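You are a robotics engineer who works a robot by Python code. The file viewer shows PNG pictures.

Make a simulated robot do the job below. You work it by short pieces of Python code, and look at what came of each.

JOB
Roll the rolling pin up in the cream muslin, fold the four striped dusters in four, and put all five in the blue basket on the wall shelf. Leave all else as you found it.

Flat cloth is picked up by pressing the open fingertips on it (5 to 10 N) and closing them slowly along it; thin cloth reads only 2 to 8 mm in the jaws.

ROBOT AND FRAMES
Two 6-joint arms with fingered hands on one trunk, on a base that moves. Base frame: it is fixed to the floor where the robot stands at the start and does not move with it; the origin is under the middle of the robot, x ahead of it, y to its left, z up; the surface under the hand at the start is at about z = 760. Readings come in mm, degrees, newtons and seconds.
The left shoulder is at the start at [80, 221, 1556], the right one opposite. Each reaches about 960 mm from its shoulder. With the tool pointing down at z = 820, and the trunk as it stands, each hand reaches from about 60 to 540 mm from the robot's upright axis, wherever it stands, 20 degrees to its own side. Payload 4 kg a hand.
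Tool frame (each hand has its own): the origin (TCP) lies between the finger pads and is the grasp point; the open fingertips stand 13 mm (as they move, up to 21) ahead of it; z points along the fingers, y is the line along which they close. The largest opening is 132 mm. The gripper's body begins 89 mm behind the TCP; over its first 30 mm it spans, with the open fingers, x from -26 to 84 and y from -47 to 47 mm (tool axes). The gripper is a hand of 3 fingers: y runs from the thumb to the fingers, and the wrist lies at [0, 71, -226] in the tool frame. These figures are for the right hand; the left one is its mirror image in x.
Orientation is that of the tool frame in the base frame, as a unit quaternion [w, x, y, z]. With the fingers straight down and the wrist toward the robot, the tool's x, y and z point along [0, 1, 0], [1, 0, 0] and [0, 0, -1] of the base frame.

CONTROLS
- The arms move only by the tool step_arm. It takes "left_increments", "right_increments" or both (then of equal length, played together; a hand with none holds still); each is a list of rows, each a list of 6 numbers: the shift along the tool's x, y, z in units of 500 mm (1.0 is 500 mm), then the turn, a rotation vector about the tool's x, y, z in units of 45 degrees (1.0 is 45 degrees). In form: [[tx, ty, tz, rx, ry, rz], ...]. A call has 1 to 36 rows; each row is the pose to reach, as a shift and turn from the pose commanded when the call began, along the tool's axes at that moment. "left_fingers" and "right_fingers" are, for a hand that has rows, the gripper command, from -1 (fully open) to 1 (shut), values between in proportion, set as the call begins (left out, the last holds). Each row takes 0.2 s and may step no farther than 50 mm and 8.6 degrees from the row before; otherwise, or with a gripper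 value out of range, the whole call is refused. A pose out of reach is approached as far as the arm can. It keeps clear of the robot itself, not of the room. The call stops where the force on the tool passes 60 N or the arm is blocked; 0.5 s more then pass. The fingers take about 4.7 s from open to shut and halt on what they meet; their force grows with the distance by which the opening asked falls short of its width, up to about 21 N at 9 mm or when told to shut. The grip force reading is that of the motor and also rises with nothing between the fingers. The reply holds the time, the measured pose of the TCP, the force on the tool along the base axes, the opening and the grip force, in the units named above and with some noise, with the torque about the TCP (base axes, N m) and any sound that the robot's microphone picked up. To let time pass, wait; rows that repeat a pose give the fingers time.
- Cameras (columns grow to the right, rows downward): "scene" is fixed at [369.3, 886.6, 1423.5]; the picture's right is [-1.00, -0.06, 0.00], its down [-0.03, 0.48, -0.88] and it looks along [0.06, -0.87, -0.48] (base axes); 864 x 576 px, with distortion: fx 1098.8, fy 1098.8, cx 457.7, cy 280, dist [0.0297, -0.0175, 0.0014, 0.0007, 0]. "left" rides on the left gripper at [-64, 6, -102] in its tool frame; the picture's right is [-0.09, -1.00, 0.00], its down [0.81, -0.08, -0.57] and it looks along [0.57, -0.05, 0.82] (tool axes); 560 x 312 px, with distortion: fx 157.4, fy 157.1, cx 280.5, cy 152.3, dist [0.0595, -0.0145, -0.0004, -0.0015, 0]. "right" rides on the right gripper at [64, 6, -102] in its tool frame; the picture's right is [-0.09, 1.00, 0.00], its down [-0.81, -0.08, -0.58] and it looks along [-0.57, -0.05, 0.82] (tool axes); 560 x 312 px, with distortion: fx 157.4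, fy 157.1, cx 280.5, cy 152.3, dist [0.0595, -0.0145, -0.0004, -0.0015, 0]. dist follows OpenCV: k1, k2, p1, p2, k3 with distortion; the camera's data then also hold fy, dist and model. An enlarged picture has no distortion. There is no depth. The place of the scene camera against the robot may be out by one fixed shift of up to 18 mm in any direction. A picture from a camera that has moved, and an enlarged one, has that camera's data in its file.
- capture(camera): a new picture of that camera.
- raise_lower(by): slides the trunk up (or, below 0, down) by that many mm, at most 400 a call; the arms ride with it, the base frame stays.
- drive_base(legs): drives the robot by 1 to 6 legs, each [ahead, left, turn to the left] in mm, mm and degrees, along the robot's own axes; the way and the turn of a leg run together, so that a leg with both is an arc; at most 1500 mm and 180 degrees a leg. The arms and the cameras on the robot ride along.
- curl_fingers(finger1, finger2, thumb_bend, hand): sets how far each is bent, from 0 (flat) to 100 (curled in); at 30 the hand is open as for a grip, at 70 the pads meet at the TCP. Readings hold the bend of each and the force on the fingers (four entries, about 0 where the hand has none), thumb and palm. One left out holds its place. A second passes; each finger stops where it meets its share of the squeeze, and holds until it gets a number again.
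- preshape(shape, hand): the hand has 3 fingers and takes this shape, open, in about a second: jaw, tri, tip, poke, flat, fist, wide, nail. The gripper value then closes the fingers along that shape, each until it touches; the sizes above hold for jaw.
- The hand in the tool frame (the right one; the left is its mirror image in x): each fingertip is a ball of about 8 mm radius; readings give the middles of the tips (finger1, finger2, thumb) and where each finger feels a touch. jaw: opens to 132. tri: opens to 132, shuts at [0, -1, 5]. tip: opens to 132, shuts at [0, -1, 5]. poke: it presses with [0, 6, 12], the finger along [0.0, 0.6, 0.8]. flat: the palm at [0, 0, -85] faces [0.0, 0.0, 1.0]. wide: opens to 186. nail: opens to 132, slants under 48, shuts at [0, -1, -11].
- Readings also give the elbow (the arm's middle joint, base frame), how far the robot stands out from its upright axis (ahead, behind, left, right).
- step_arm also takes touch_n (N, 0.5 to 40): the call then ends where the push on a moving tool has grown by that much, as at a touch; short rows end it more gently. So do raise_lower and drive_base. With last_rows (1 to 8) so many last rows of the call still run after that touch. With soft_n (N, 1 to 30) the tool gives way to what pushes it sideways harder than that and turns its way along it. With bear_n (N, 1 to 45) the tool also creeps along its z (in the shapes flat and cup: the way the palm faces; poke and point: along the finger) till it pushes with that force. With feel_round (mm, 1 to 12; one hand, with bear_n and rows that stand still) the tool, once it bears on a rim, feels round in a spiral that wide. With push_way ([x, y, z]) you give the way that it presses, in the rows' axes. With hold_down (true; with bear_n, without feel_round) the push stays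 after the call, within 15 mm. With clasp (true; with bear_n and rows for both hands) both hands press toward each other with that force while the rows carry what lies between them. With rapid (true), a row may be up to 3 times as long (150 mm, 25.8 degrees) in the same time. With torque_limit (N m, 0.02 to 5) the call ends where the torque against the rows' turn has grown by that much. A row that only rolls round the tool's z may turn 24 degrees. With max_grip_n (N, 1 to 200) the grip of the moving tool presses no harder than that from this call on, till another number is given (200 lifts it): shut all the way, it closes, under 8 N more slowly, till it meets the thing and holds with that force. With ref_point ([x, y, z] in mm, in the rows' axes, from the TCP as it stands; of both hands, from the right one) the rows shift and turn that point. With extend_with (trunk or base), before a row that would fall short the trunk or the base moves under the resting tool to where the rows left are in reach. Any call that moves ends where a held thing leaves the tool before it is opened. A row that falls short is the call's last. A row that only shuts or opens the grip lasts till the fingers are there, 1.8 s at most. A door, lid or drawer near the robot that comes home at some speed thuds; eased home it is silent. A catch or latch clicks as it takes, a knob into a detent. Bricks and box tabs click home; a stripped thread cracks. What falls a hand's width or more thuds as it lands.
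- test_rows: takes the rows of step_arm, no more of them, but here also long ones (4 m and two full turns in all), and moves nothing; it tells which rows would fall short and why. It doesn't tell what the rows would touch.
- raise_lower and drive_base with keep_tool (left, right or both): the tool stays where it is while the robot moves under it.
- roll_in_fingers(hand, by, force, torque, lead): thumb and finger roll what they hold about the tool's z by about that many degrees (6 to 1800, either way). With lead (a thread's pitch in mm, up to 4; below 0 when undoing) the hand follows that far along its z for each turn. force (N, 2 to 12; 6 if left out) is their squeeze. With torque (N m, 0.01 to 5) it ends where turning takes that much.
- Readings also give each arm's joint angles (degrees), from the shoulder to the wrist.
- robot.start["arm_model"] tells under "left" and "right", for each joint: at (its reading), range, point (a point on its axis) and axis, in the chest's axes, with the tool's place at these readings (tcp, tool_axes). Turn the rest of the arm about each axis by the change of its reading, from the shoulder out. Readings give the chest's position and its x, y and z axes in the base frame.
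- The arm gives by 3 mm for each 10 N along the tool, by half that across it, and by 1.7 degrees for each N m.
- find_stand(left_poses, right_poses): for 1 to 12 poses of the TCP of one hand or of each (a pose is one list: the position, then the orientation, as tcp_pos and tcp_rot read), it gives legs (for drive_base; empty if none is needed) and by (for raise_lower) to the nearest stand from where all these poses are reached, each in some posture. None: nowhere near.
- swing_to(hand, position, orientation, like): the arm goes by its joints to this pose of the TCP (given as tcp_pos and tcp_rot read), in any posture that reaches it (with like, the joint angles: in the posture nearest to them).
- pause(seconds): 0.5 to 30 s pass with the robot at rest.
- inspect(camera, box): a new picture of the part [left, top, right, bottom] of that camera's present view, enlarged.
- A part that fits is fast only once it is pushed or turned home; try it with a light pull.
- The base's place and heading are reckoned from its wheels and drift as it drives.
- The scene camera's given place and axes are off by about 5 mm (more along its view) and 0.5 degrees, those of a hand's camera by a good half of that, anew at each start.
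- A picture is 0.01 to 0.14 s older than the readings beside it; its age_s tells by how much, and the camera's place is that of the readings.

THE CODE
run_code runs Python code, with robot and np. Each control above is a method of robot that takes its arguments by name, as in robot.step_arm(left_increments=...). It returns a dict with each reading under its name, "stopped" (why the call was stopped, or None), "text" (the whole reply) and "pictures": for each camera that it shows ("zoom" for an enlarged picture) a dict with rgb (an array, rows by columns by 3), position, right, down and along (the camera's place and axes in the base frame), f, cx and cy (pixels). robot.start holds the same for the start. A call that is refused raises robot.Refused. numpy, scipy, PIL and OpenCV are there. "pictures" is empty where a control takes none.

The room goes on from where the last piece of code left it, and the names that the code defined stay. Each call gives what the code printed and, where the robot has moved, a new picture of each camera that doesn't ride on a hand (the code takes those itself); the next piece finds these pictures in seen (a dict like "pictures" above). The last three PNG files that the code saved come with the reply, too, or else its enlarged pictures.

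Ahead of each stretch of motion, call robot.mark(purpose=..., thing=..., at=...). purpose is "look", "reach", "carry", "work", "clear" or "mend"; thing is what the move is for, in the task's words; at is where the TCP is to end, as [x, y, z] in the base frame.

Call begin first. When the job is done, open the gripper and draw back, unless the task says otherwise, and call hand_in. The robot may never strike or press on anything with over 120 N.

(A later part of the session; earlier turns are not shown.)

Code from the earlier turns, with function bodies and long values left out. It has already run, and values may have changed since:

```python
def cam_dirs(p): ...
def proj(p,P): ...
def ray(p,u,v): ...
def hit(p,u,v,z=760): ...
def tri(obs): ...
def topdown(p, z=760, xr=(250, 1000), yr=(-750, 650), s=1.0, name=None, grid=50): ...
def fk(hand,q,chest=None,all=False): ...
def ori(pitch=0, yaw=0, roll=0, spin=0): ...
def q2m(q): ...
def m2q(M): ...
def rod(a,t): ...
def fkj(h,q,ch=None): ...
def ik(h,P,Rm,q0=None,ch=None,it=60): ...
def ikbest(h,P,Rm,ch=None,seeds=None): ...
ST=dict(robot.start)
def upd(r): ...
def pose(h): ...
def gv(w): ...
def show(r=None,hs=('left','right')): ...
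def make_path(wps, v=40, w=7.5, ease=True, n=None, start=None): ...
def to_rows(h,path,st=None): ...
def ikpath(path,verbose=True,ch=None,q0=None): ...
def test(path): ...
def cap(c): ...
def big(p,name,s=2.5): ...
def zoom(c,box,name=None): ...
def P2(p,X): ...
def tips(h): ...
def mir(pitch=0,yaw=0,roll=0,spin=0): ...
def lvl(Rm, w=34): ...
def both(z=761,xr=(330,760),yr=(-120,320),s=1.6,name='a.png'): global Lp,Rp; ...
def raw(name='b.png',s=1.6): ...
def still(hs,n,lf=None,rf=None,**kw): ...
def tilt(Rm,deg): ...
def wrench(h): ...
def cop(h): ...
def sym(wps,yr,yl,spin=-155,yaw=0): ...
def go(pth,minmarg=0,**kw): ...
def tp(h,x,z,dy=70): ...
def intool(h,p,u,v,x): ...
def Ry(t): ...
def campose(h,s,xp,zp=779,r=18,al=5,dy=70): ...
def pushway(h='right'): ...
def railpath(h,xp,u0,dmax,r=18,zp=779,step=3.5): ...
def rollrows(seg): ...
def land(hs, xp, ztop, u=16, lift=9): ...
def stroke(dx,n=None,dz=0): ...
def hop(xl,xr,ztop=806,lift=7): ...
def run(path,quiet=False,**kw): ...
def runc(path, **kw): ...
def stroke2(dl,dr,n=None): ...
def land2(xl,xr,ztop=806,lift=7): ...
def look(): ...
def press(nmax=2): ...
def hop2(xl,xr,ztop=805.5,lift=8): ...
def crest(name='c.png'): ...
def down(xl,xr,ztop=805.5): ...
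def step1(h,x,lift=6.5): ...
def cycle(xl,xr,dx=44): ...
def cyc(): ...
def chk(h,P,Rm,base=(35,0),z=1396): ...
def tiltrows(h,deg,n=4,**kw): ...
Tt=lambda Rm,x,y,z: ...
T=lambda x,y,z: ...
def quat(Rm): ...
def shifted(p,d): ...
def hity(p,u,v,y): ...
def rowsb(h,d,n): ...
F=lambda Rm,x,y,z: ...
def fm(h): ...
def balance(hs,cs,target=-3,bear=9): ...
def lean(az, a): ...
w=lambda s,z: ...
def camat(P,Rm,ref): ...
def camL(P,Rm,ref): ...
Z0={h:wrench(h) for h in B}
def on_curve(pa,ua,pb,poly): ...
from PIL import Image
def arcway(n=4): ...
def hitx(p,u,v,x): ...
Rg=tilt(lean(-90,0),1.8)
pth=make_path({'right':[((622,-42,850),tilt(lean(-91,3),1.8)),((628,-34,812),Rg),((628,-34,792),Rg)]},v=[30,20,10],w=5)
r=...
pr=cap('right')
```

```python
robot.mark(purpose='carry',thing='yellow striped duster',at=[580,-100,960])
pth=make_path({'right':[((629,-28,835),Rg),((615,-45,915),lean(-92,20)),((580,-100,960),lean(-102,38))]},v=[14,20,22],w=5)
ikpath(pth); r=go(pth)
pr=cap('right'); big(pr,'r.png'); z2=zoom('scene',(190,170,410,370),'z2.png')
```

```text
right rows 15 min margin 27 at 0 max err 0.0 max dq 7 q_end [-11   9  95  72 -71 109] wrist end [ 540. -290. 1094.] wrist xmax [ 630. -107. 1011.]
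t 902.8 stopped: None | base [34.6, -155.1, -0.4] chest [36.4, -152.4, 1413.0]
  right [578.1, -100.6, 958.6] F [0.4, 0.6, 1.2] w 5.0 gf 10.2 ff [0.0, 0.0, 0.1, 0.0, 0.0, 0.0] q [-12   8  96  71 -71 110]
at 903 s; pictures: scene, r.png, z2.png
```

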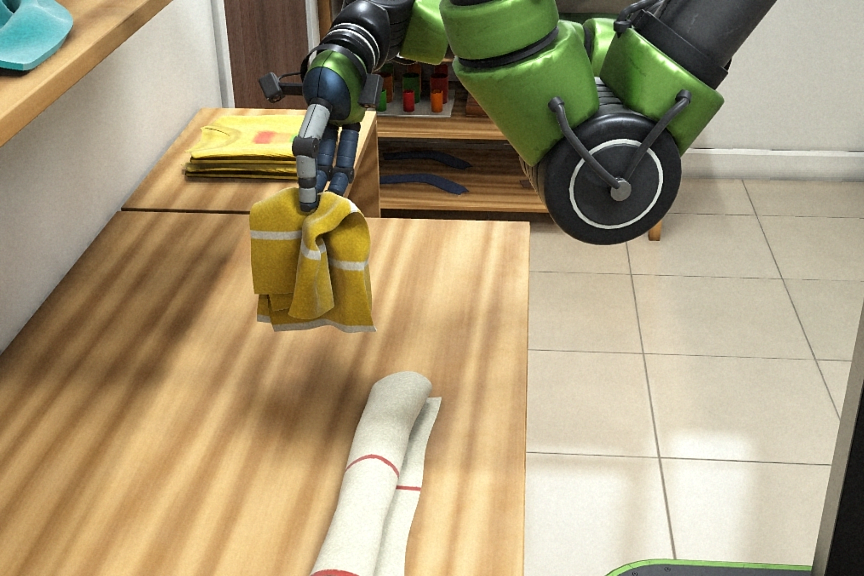

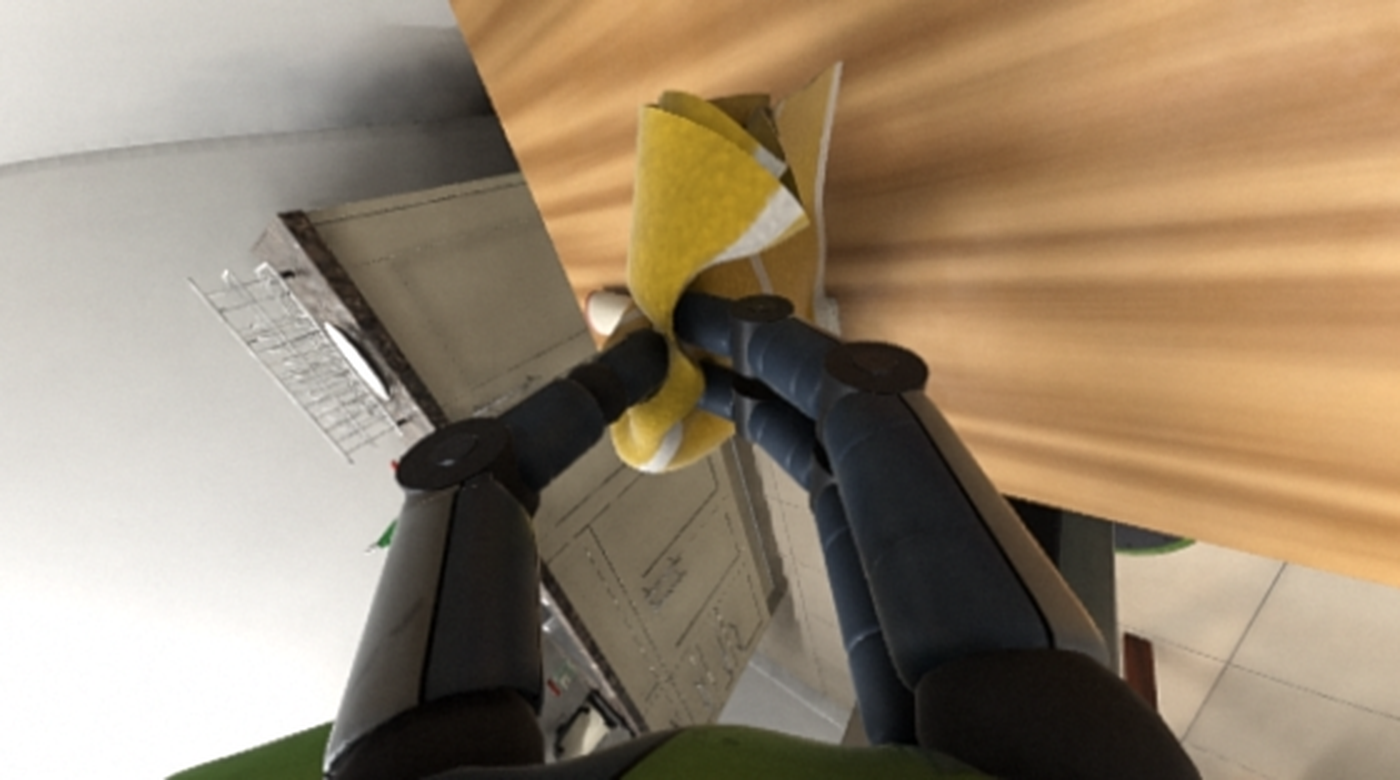

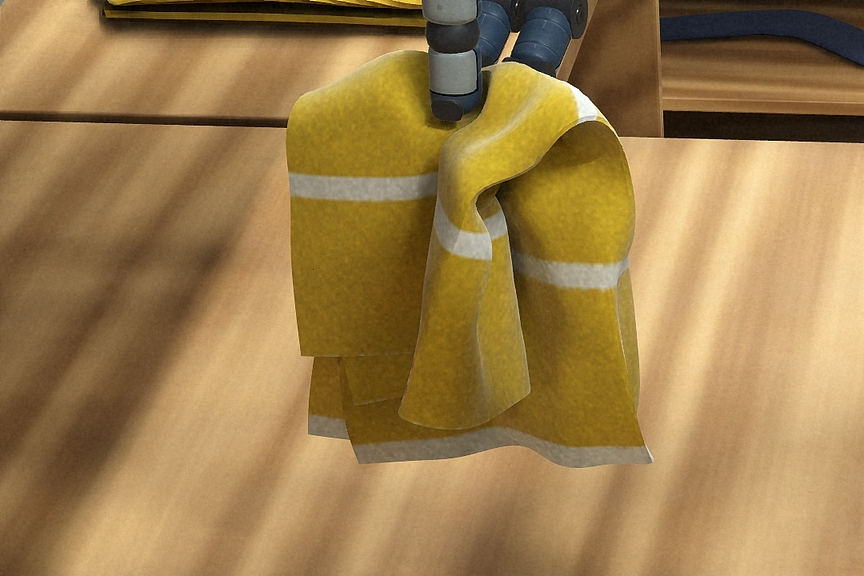

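```python
robot.mark(purpose='carry',thing='yellow striped duster',at=[785,-305,1385])
r=upd(robot.raise_lower(by=110)); 
r=upd(robot.drive_base(legs=[[2,-140,0]])); show(r)
pth=make_path({'right':[((560,-285,1170),lean(-112,46)),((580,-305,1310),lean(-120,50)),((625,-312,1400),lean(-115,50)),((720,-312,1405),lean(-100,46)),((785,-308,1392),lean(-90,42))]},v=26,w=5)
ikpath(pth); r=go(pth)
pl=cap('left'); big(pl,'l.png'); pr=cap('right'); big(pr,'r.png')
```

```text
t 907.6 stopped: None | base [33.5, -291.9, -0.6] chest [36.4, -286.8, 1523.4]
  left [637.8, -89.4, 1410.1] F [0.3, -1.3, 2.0] w 6.1 gf 0.1 ff [0.1, 0.0, 0.1, 0.1, 0.0, 0.0] q [  14   28  134   62 -105   94]
  right [578.4, -237.4, 1068.2] F [0.4, 0.0, 1.4] w 5.0 gf 10.3 ff [0.1, 0.0, 0.0, 0.0, 0.0, 0.1] q [-12   8  96  71 -71 110]
right rows 22 min margin 19 at 10 max err 0.1 max dq 12 q_end [  0  64  53  83 -94 116] wrist end [ 785. -511. 1512.] wrist xmax [ 785. -511. 1512.]
t 912.9 stopped: None | base [33.5, -291.9, -0.7] chest [37.7, -288.8, 1523.4]
  right [784.4, -309.9, 1392.1] F [0.0, 1.1, 1.4] w 5.0 gf 10.1 ff [0.0, 0.0, 0.1, 0.1, 0.1, 0.0] q [  0  63  56  83 -94 118]
at 913 s; pictures: scene, l.png, r.png
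```

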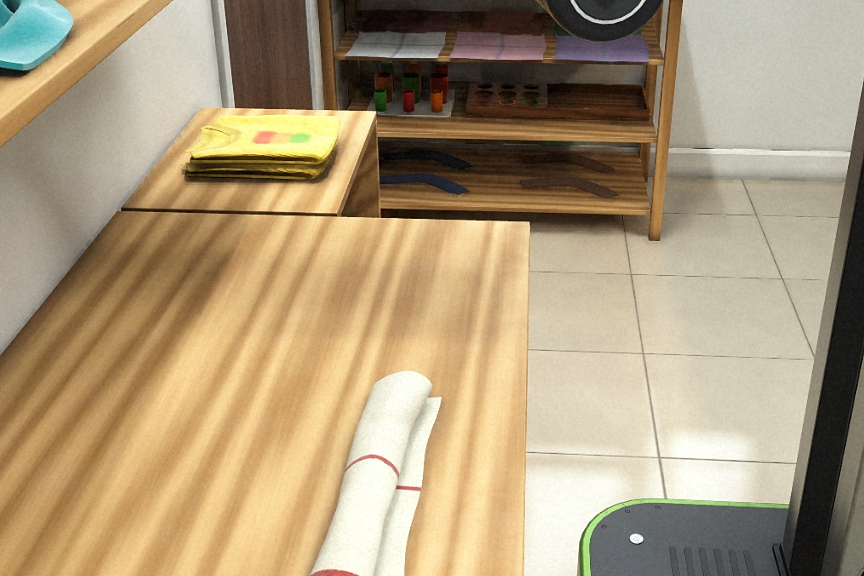

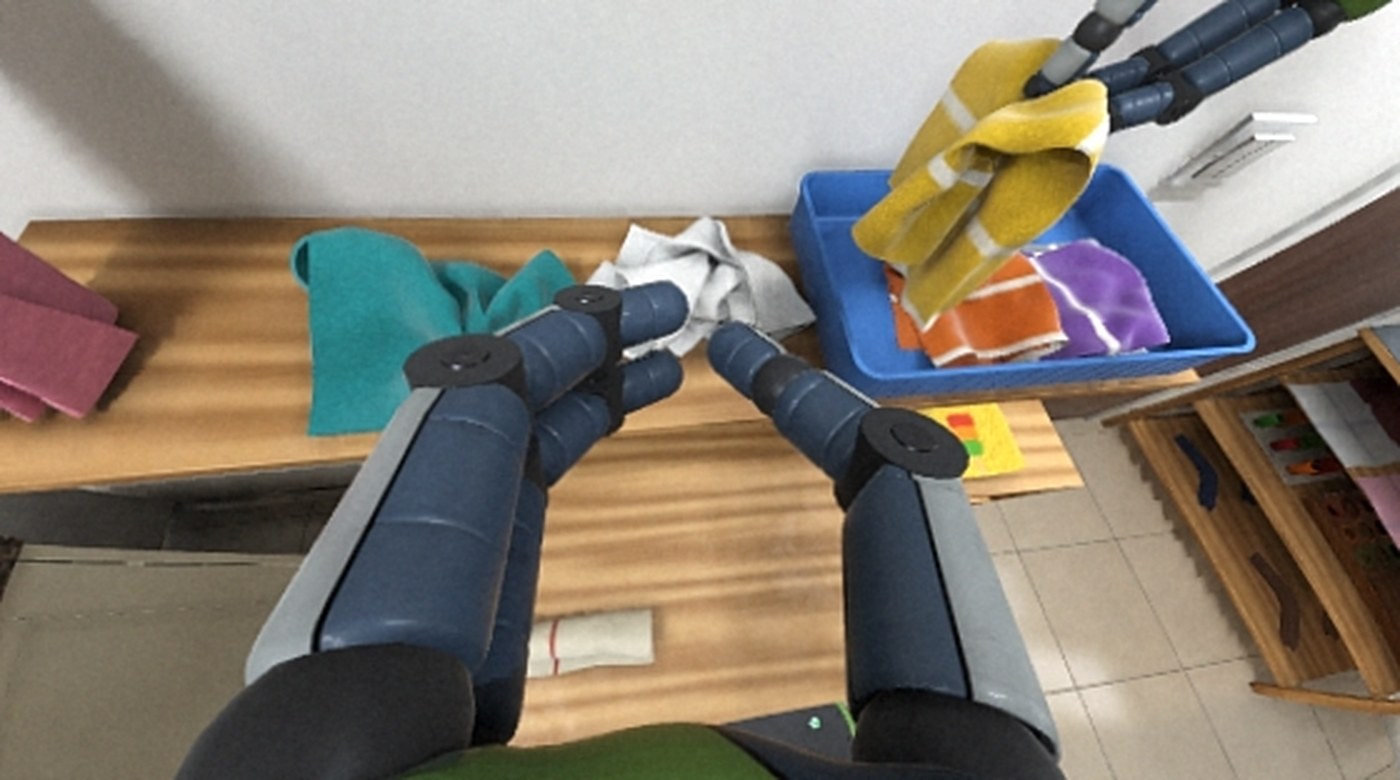

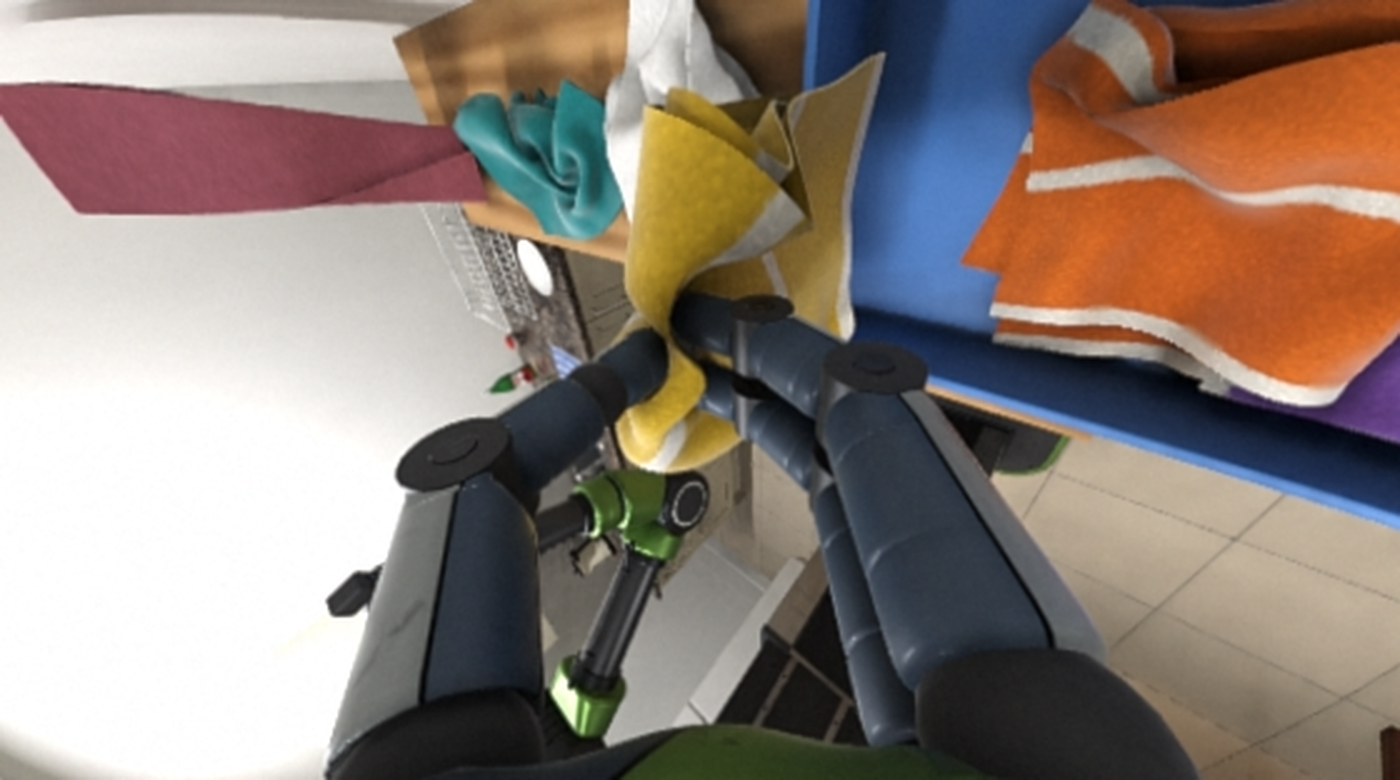

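```python
print('low near',tri([(pl,922/2.5,330/2.5),(pr,850/2.5,338/2.5)]))
for z in (1255,1270,1285):
    print(z,'low far',np.round(hit(pr,882/2.5,53/2.5,z)),'tube',np.round(hit(pl,853/2.5,235/2.5,z)),np.round(hit(pl,880/2.5,262/2.5,z)),'top far',np.round(hit(pl,890/2.5,185/2.5,z)))
print('rim',np.round(hit(pr,815/2.5,40/2.5,1238)),'wall foot',np.round(hit(pr,880/2.5,312/2.5,1182)), 'orange B',np.round(hit(pr,962/2.5,264/2.5,1183)))
z3=zoom('left',(320,5,480,150),'z3.png')
```

```text
low near (array([ 725.94311339, -298.2405112 , 1256.56052795]), [2.586674295745199, 2.5866742957453757])
1255 low far [ 854. -295. 1255.] tube [ 832. -269. 1255.] [ 800. -285. 1255.] top far [ 892. -325. 1255.]
1270 low far [ 854. -301. 1270.] tube [ 818. -258. 1270.] [ 787. -273. 1270.] top far [ 874. -311. 1270.]
1285 low far [ 853. -307. 1285.] tube [ 803. -247. 1285.] [ 775. -261. 1285.] top far [ 857. -296. 1285.]
rim [ 864. -254. 1238.] wall foot [ 707. -290. 1182.] orange B [ 750. -332. 1183.]
at 913 s; pictures: z3.png
```

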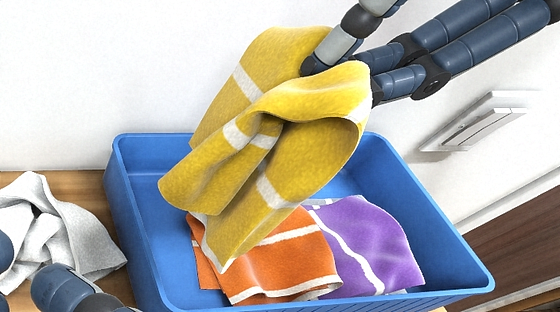

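```python
robot.mark(purpose='carry',thing='yellow striped duster',at=[785,-405,1235])
pth=make_path({'right':[((786,-309,1350),lean(-90,42)),((786,-308,1322),lean(-90,42)),((786,-320,1300),lean(-90,42)),((786,-358,1272),lean(-90,42))]},v=[14,12,12,13],w=4)
ikpath(pth); r=go(pth)
pl=cap('left'); z3=zoom('left',(310,45,470,165),'z3.png'); pr=cap('right'); big(pr,'r.png')
```

```text
right rows 14 min margin 19 at 13 max err 0.1 max dq 2 q_end [  4  57  46  83 -96 102] wrist end [ 786. -561. 1392.] wrist xmax [ 786. -512. 1462.]
t 916.8 stopped: None | base [33.5, -291.9, -0.7] chest [37.8, -289.0, 1523.4]
  right [786.2, -357.0, 1272.0] F [0.2, 0.4, 1.6] w 5.0 gf 9.7 ff [0.1, 0.1, 0.0, 0.0, 0.0, 0.0] q [  4  56  48  83 -96 104]
at 917 s; pictures: scene, z3.png, r.png
```

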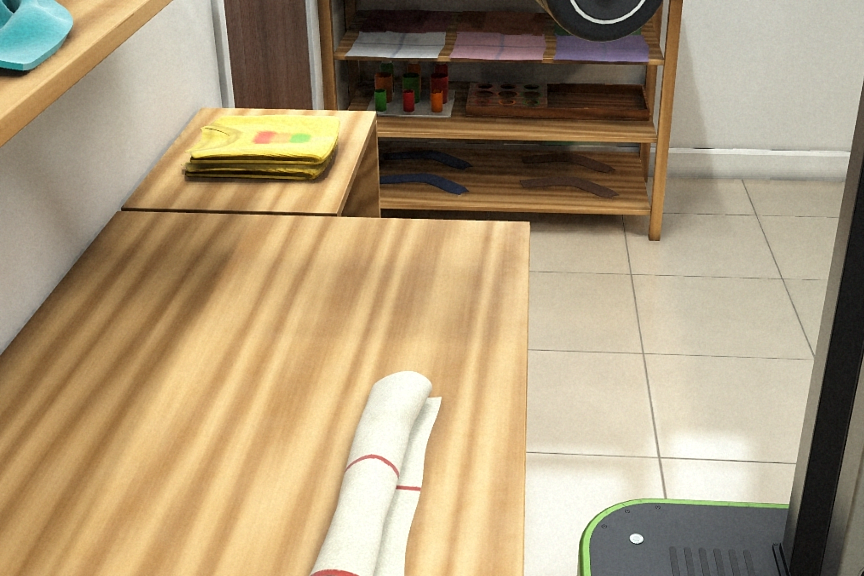

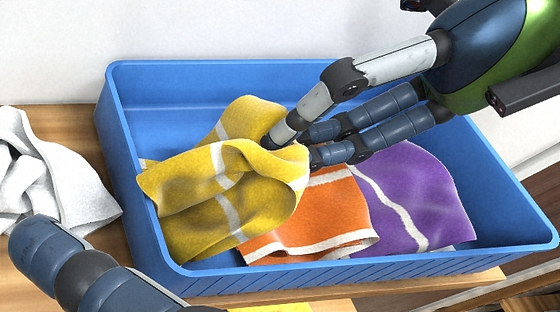

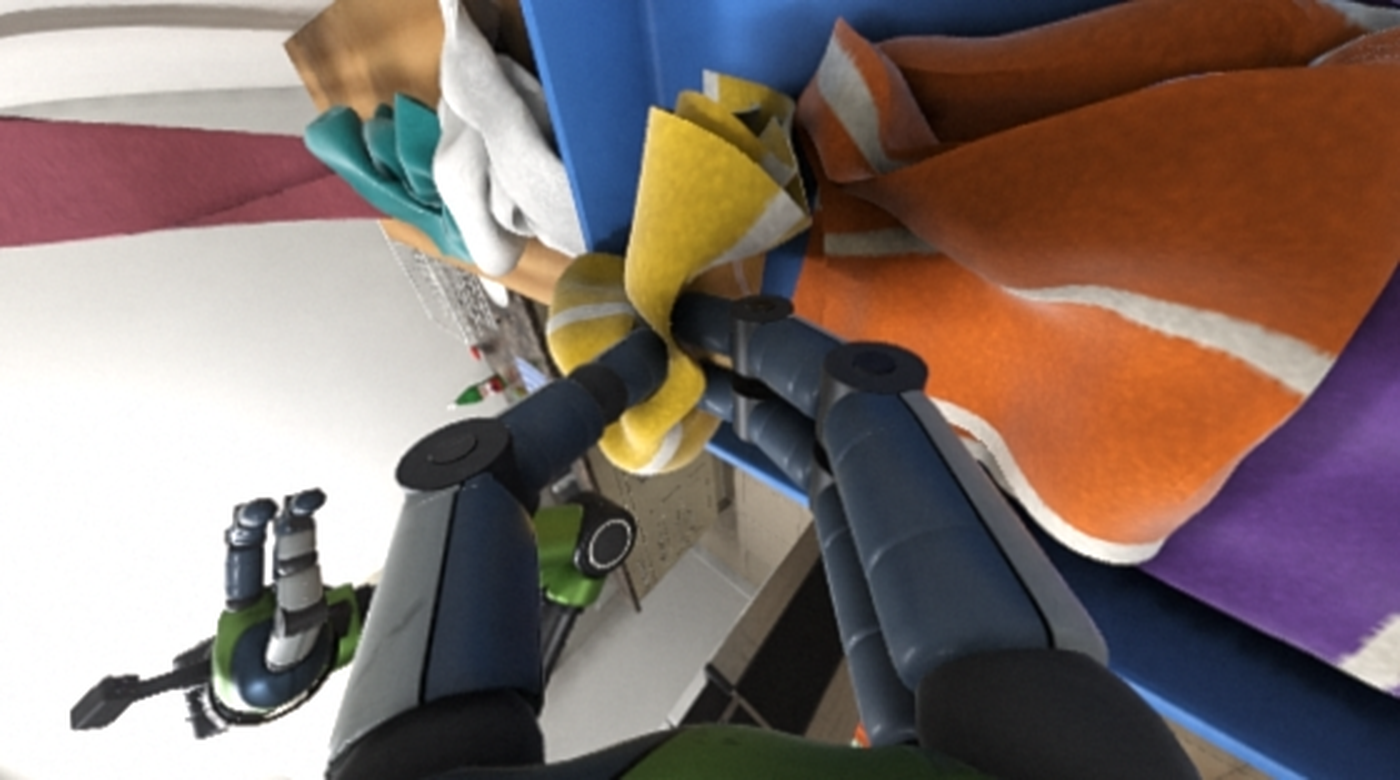

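```python
pth=make_path({'right':[((786,-395,1254),lean(-90,39)),((786,-422,1242),lean(-90,32))]},v=11,w=3)
ikpath(pth); r=go(pth)
pl=cap('left'); z3=zoom('left',(320,70,430,165),'z3.png'); pr=cap('right'); big(pr,'r.png')
```

```text
right rows 9 min margin 14 at 8 max err 0.1 max dq 3 q_end [   7   59   44   74 -101  100] wrist end [ 786. -602. 1396.] wrist xmax [ 786. -600. 1395.]
t 919.0 stopped: None | base [33.5, -291.9, -0.7] chest [37.9, -289.0, 1523.4]
  right [786.1, -421.8, 1242.2] F [0.2, 0.8, 1.2] w 5.0 gf 9.7 ff [0.1, 0.0, 0.1, 0.1, 0.1, 0.0] q [   7   57   46   74 -102  100]
at 919 s; pictures: scene, z3.png, r.png
```

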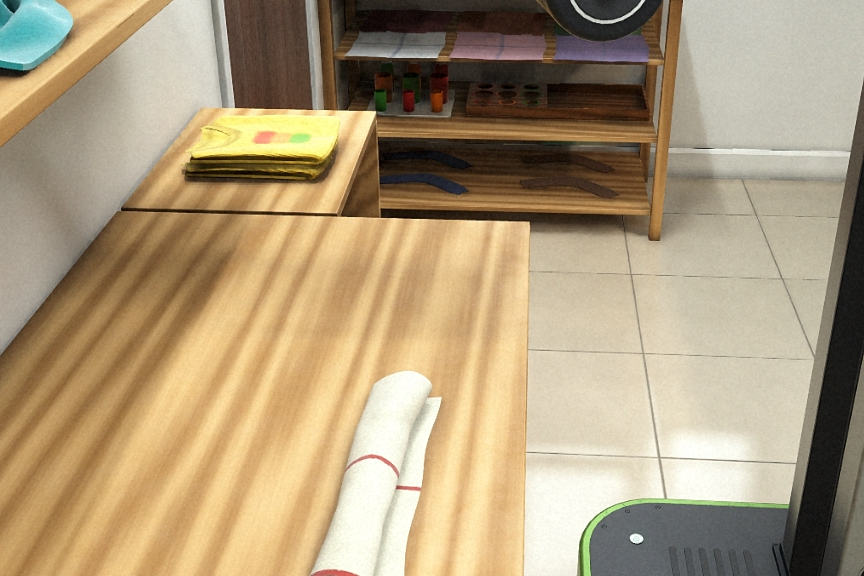

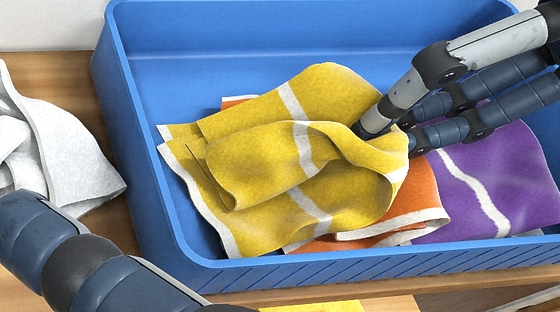

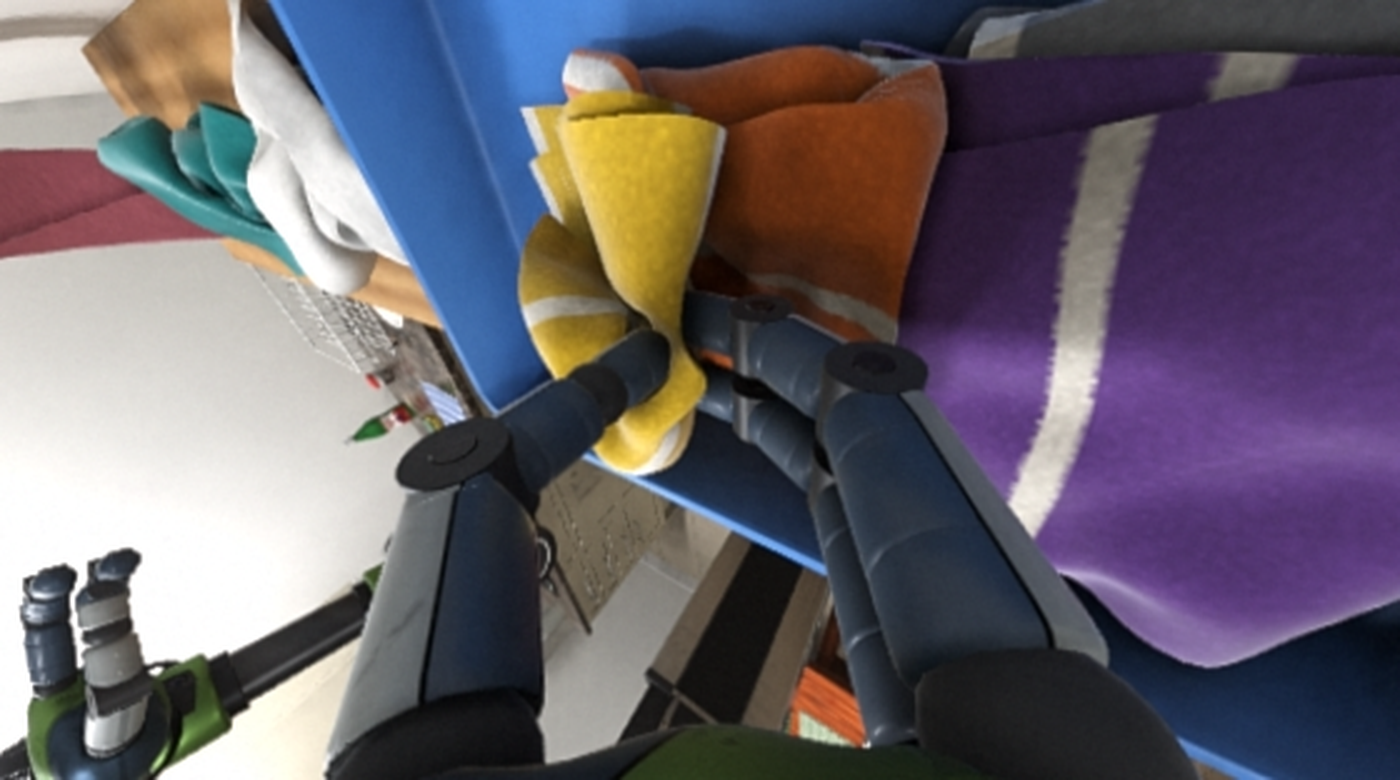

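```python
robot.mark(purpose='clear',thing='yellow striped duster',at=[770,-470,1315])
pth=make_path({'right':[((786,-427,1238),lean(-92,24))]},v=4,w=3,ease=False)
ikpath(pth); r=go(pth,quiet=True)
r=still(['right'],4,rf=28)
pth=make_path({'right':[((784,-452,1262),lean(-94,30)),((770,-470,1315),lean(-98,36))]},v=[10,20],w=4)
ikpath(pth); r=go(pth)
pl=cap('left'); z3=zoom('left',(320,70,430,165),'z3.png'); pr=cap('right'); big(pr,'r.png')
```

```text
right rows 3 min margin 14 at 0 max err 0.0 max dq 3 q_end [   6   57   50   66 -101  104] wrist end [ 781. -583. 1415.] wrist xmax [ 784. -596. 1403.]
t 922.2 stopped: None | base [33.5, -291.9, -0.7] chest [37.8, -289.1, 1523.4]
  right [785.7, -427.0, 1238.1] F [-0.1, 0.7, 1.1] w 26.2 gf 0.1 ff [0.0, 0.0, 0.0, 0.1, 0.0, 0.0] q [   6   56   52   66 -101  105]
right rows 9 min margin 14 at 4 max err 0.0 max dq 4 q_end [  12   55   62   80 -101  115] wrist end [ 744. -658. 1456.] wrist xmax [ 779. -588. 1414.]
t 924.5 stopped: None | base [33.5, -291.9, -0.7] chest [37.6, -289.4, 1523.4]
  right [770.1, -470.0, 1315.0] F [0.4, 0.5, 1.3] w 26.2 gf 0.0 ff [0.1, 0.0, 0.1, 0.0, 0.0, 0.1] q [  12   54   64   80 -101  116]
at 925 s; pictures: scene, z3.png, r.png
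```

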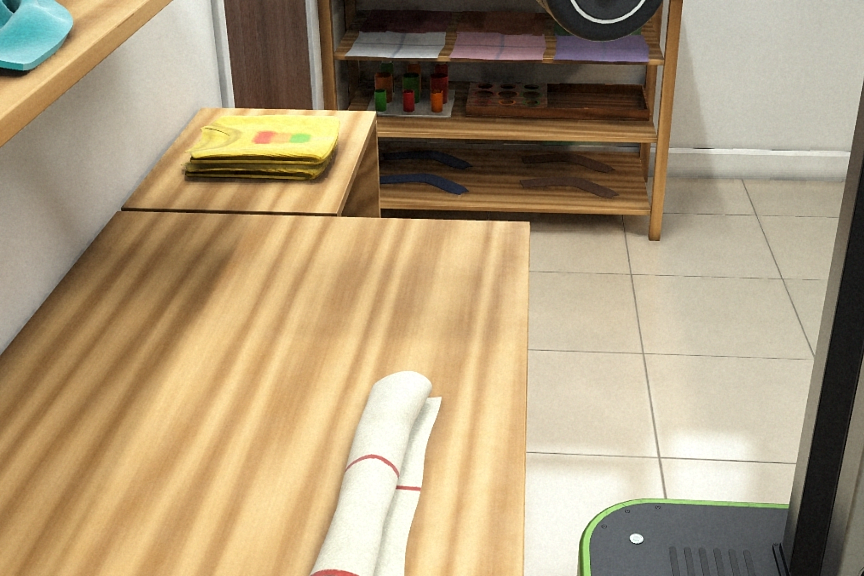

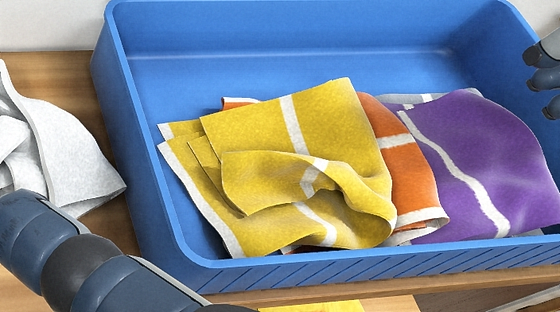

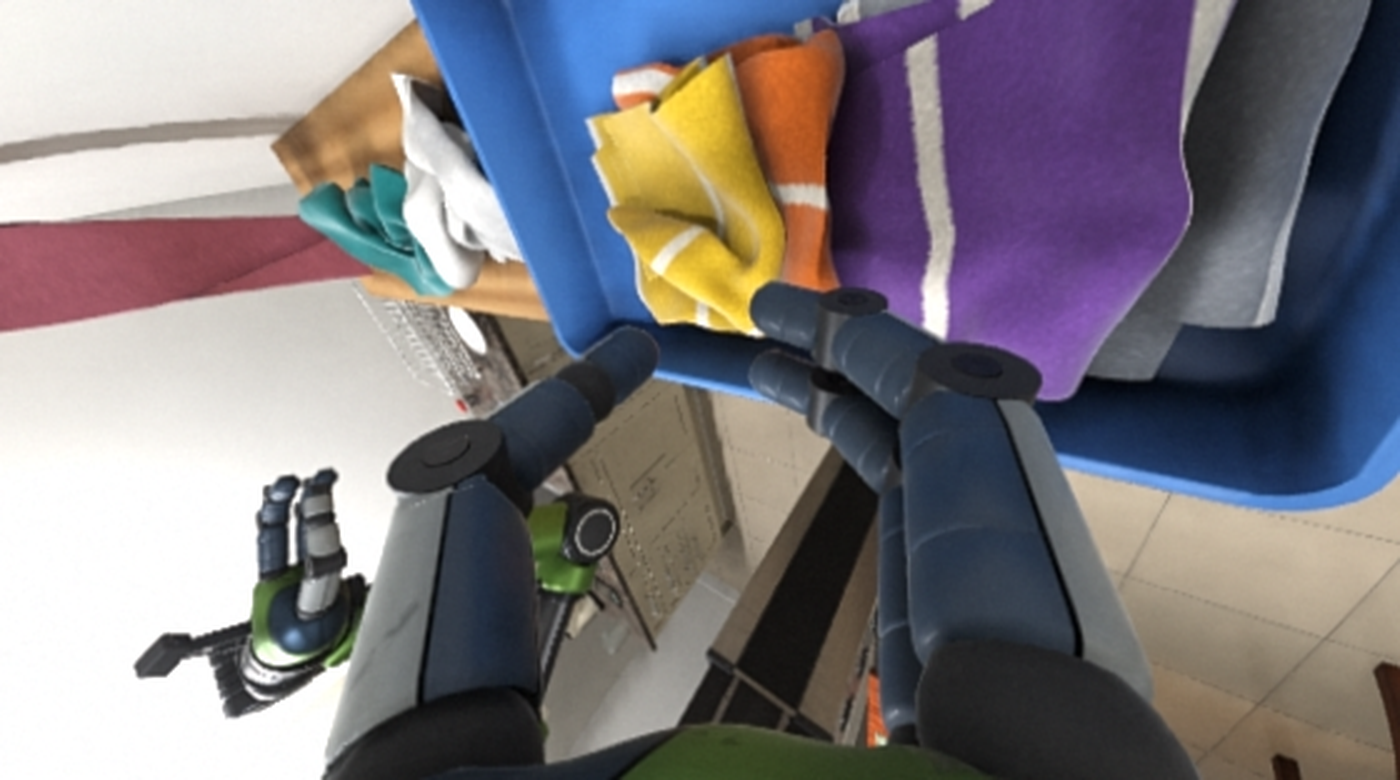

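```python
z3=zoom('left',(338,90,418,150),'z3.png'); z1=zoom('right',(225,15,335,140),'z1.png')
a=topdown(z3,1205,(690,900),(-470,-250),2.5); b=topdown(z1,1205,(690,900),(-470,-250),2.5)
Image.fromarray(np.hstack([a,b])).save('td.png')
```

```text
at 925 s; pictures: z3.png, z1.png, td.png
```

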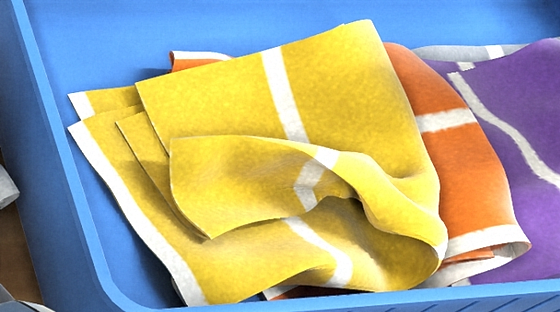

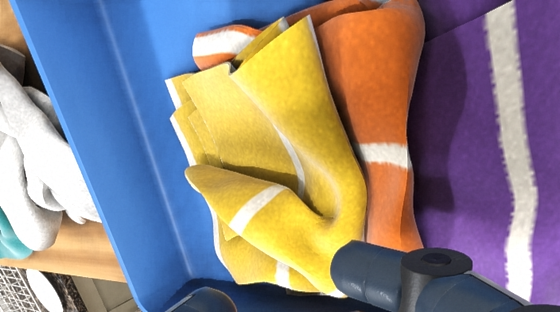

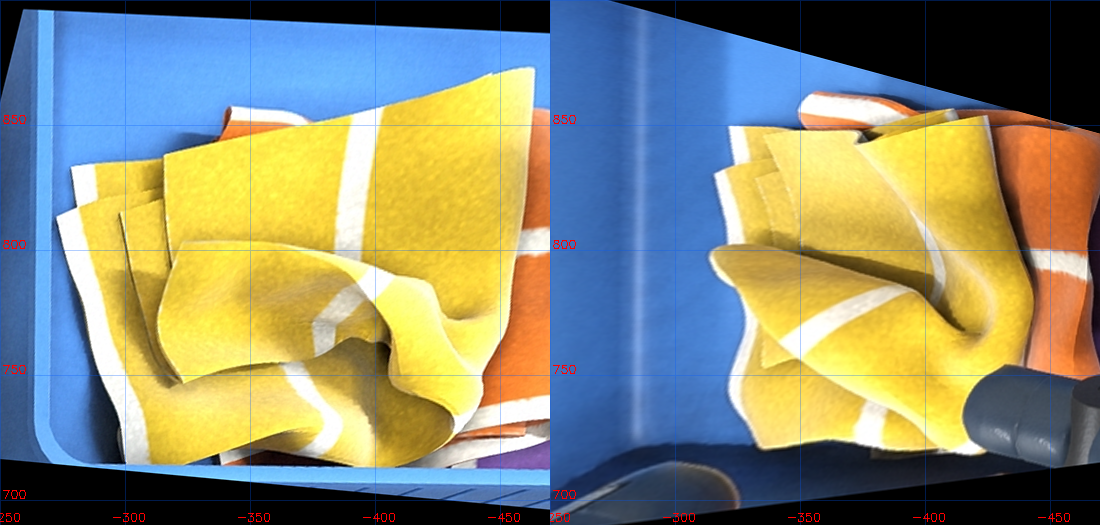

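```python
for n,a,b in [('A',(136,85),(186,78)),('B',(117,123),(190,112)),('C',(68,128),(170,118)),('D',(68,95),(166,80)),('ridge end',(172,140),(187,170)),('near fold',(207,238),(222,240)),('stripe far',(272,50),(232,72)),('stripe ridge',(326,155),(277,188)),('crease far',(370,20),(310,17)),('low near',(190,305),(240,283))]:
    X,e=tri([(z3,*a),(z1,*b)]); print(n,np.round(X),round(e[0],1))
for uv in [(280,90),(290,120),(297,140)]: print('stripe',on_curve(z3,uv,z1,[(232,72),(262,115),(290,150),(300,190)]))
for uv in [(220,135),(270,138)]: print('ridge',on_curve(z3,uv,z1,[(190,166),(240,172),(285,187),(320,215)]))
for uv in [(400,95),(425,150),(440,200),(445,250)]: print('crease',on_curve(z3,uv,z1,[(315,25),(335,100),(360,170),(365,220),(340,290)]))
q0=np.array(ST['right_joint angles'],float)
for az in (-90,-100):
    print(az,[(a,)+tuple(int(v) for v in (lambda t:(t[2],t[0][3],t[0][5],t[1]))(ik('right',np.array([830,-345,1215.]),lean(az,a),q0.copy()))) for a in (-15,-8,0,10)])
```

```text
A [ 848. -326. 1192.] 0.6
B [ 831. -313. 1184.] 1.0
C [ 831. -288. 1181.] 0.4
D [ 853. -295. 1180.] 0.2
ridge end [ 800. -321. 1208.] 0.1
near fold [ 751. -326. 1200.] 0.4
stripe far [ 843. -385. 1218.] 1.0
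stripe ridge [ 785. -393. 1211.] 0.6
crease far [ 851. -437. 1226.] 1.5
low near [ 717. -316. 1188.] 5.7
stripe (array([ 826., -388., 1209.]), 0.3)
stripe (array([ 812., -392., 1202.]), 0.3)
stripe (array([ 803., -396., 1198.]), 0.1)
ridge (array([ 800., -345., 1210.]), 0.0)
ridge (array([ 796., -369., 1211.]), 0.0)
crease (array([ 812., -442., 1217.]), 0.0)
crease (array([ 783., -445., 1212.]), 0.1)
crease (array([ 754., -439., 1212.]), 0.2)
crease (array([ 728., -426., 1214.]), 0.5)
-90 [(-15, 24, 26, -90, 14), (-8, 19, 21, -88, 14), (0, 14, 16, -86, 12), (10, 7, 9, -84, 10)]
-100 [(-15, 0, 1, -75, 16), (-8, 8, 10, -78, 9), (0, 18, 20, -82, 0), (10, 29, 31, -84, 0)]
at 925 s; pictures: none, as the robot has not moved
```

```python
robot.mark(purpose='mend',thing='yellow striped duster',at=[752,-340,1209])
Rn=lean(-110,10)
pth=make_path({'right':[((805,-375,1285),lean(-108,20)),((828,-339,1245),Rn),((827,-338,1212),Rn)]},v=[30,22,12],w=5)
ikpath(pth); r=go(pth,rf=3)
print(tips('right'))
pl=cap('left'); z3=zoom('left',(338,90,418,150),'z3.png'); pr=cap('right'); big(pr,'r.png')
```

```text
right rows 12 min margin 15 at 0 max err 0.0 max dq 6 q_end [ -7  60  45  44 -81 119] wrist end [ 790. -440. 1422.] wrist xmax [ 791. -441. 1443.]
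t 927.9 stopped: None | base [33.5, -291.9, -0.7] chest [37.9, -288.4, 1523.4]
  right [827.3, -337.1, 1212.1] F [0.4, 0.1, 0.9] w 3.8 gf 0.2 ff [0.0, 0.1, 0.1, 0.1, 0.0, 0.1] q [ -7  59  48  44 -82 120]
[[ 835.95752974 -349.59561355 1205.48888656]
 [ 813.18396887 -341.70246314 1205.28127591]
 [ 830.13847323 -326.97431351 1210.80634517]]
at 928 s; pictures: scene, z3.png, r.png
```

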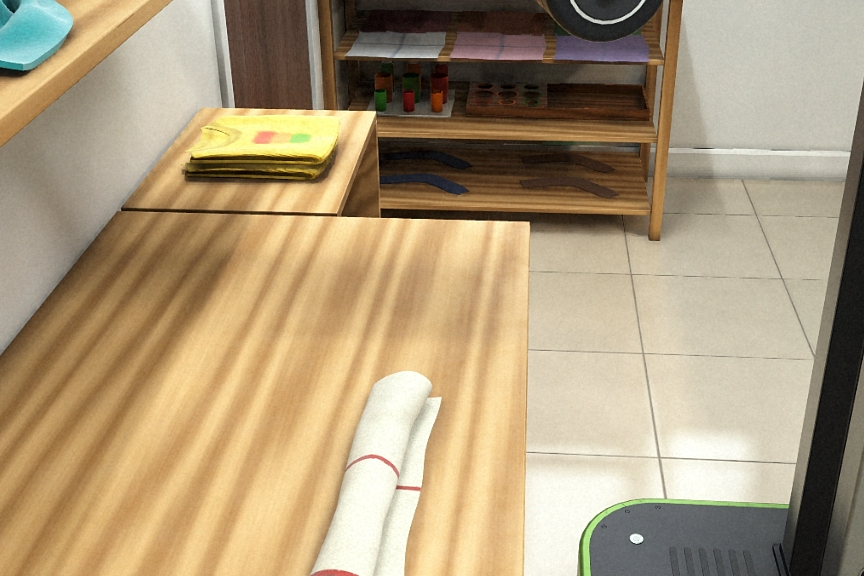

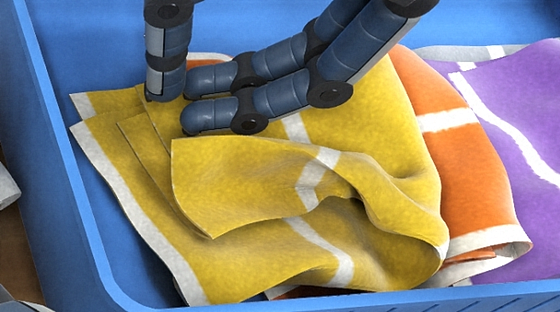

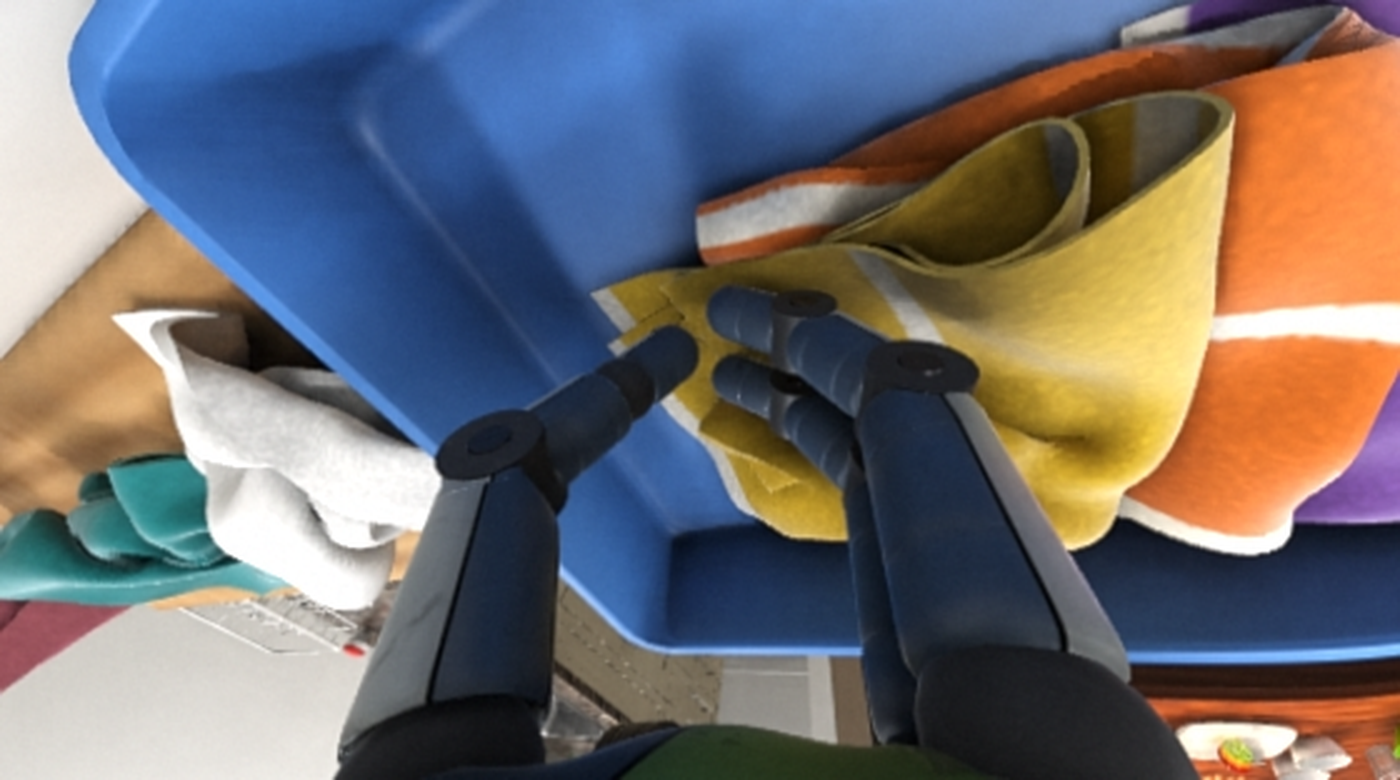

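```python
pth=make_path({'right':[((815,-339,1208),Rn),((775,-340,1206),Rn)]},v=8,w=5)
r=go(pth)
pl=cap('left'); z3=zoom('left',(338,90,418,150),'z3.png'); pr=cap('right'); big(pr,'r.png')
```

```text
t 930.2 stopped: None | base [33.5, -291.9, -0.7] chest [37.6, -288.4, 1523.4]
  right [774.9, -341.1, 1206.2] F [0.9, 0.5, 0.6] w 3.8 gf 0.1 ff [0.1, 0.0, 0.0, 0.1, 0.0, 0.0] q [ -7  48  69  43 -89 126]
at 930 s; pictures: scene, z3.png, r.png
```

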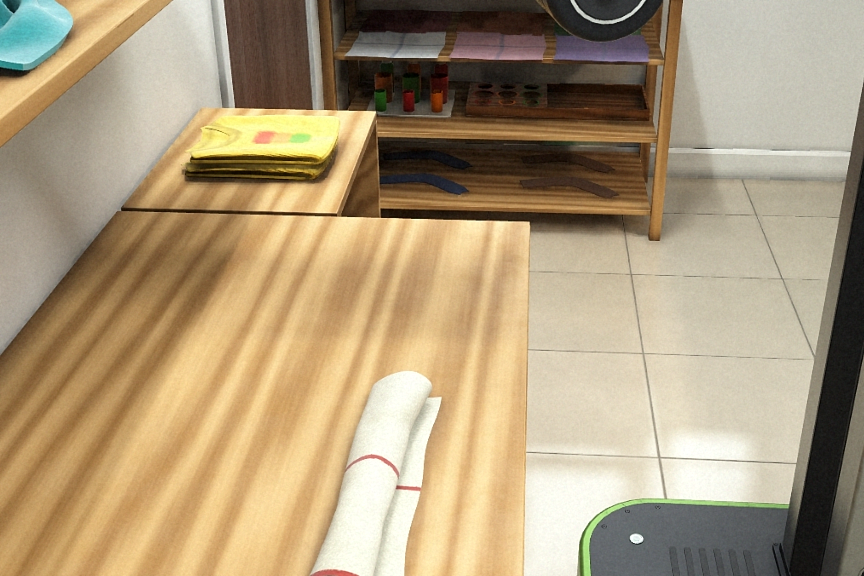

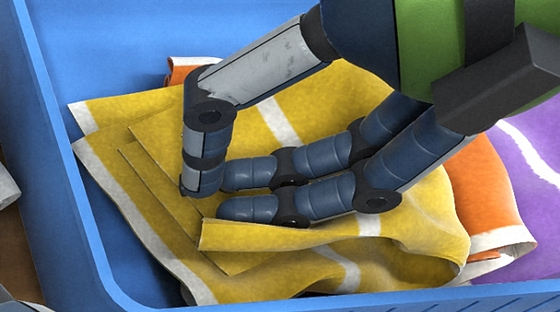

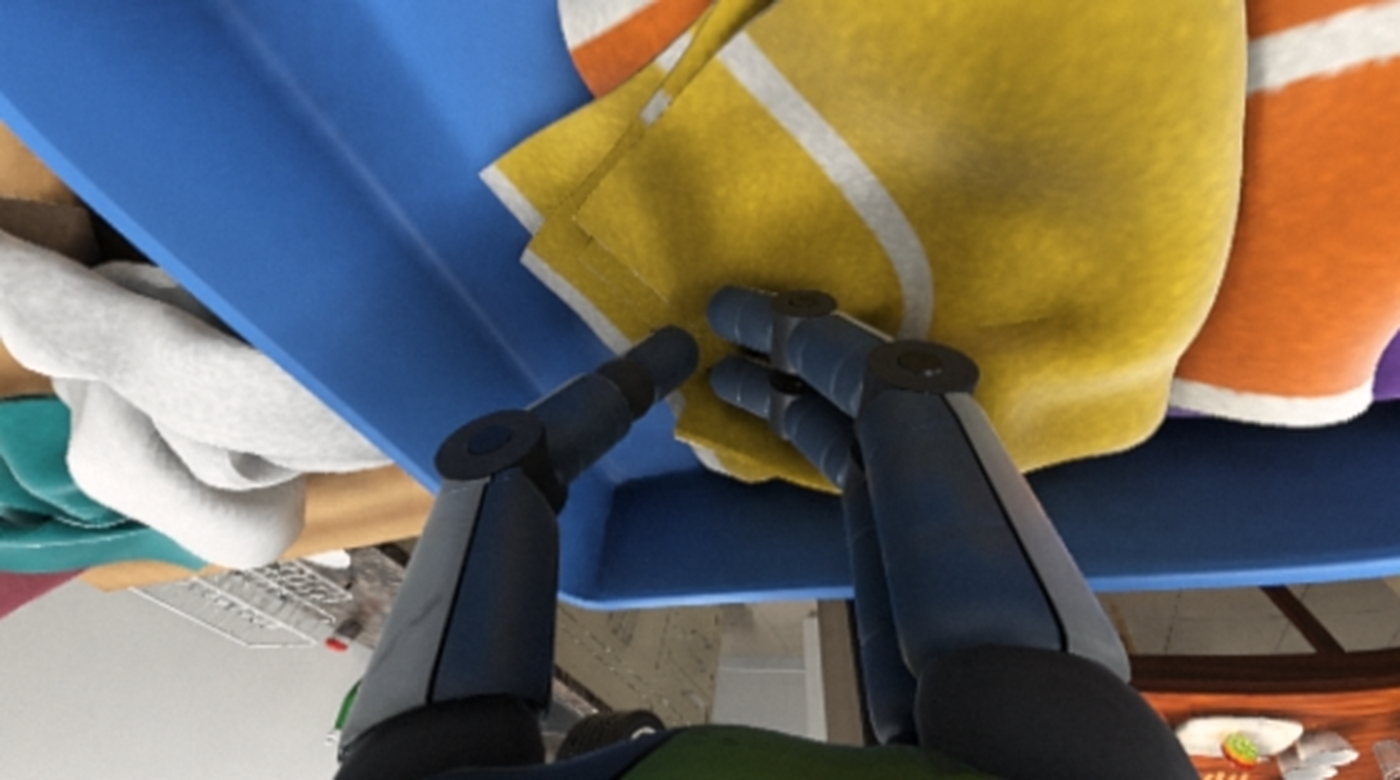

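```python
pth=make_path({'right':[((750,-341,1207),lean(-104,10))]},v=7,w=3)
r=go(pth)
pl=cap('left'); z3=zoom('left',(338,90,418,150),'z3.png'); pr=cap('right'); big(pr,'r.png')
```

```text
t 931.8 stopped: None | base [33.5, -291.9, -0.7] chest [37.6, -288.5, 1523.4]
  right [749.8, -341.1, 1207.4] F [0.3, 0.4, 0.1] w 3.8 gf 0.0 ff [0.1, 0.1, 0.0, 0.0, 0.0, 0.0] q [ -7  46  73  46 -94 124]
at 932 s; pictures: scene, z3.png, r.png
```

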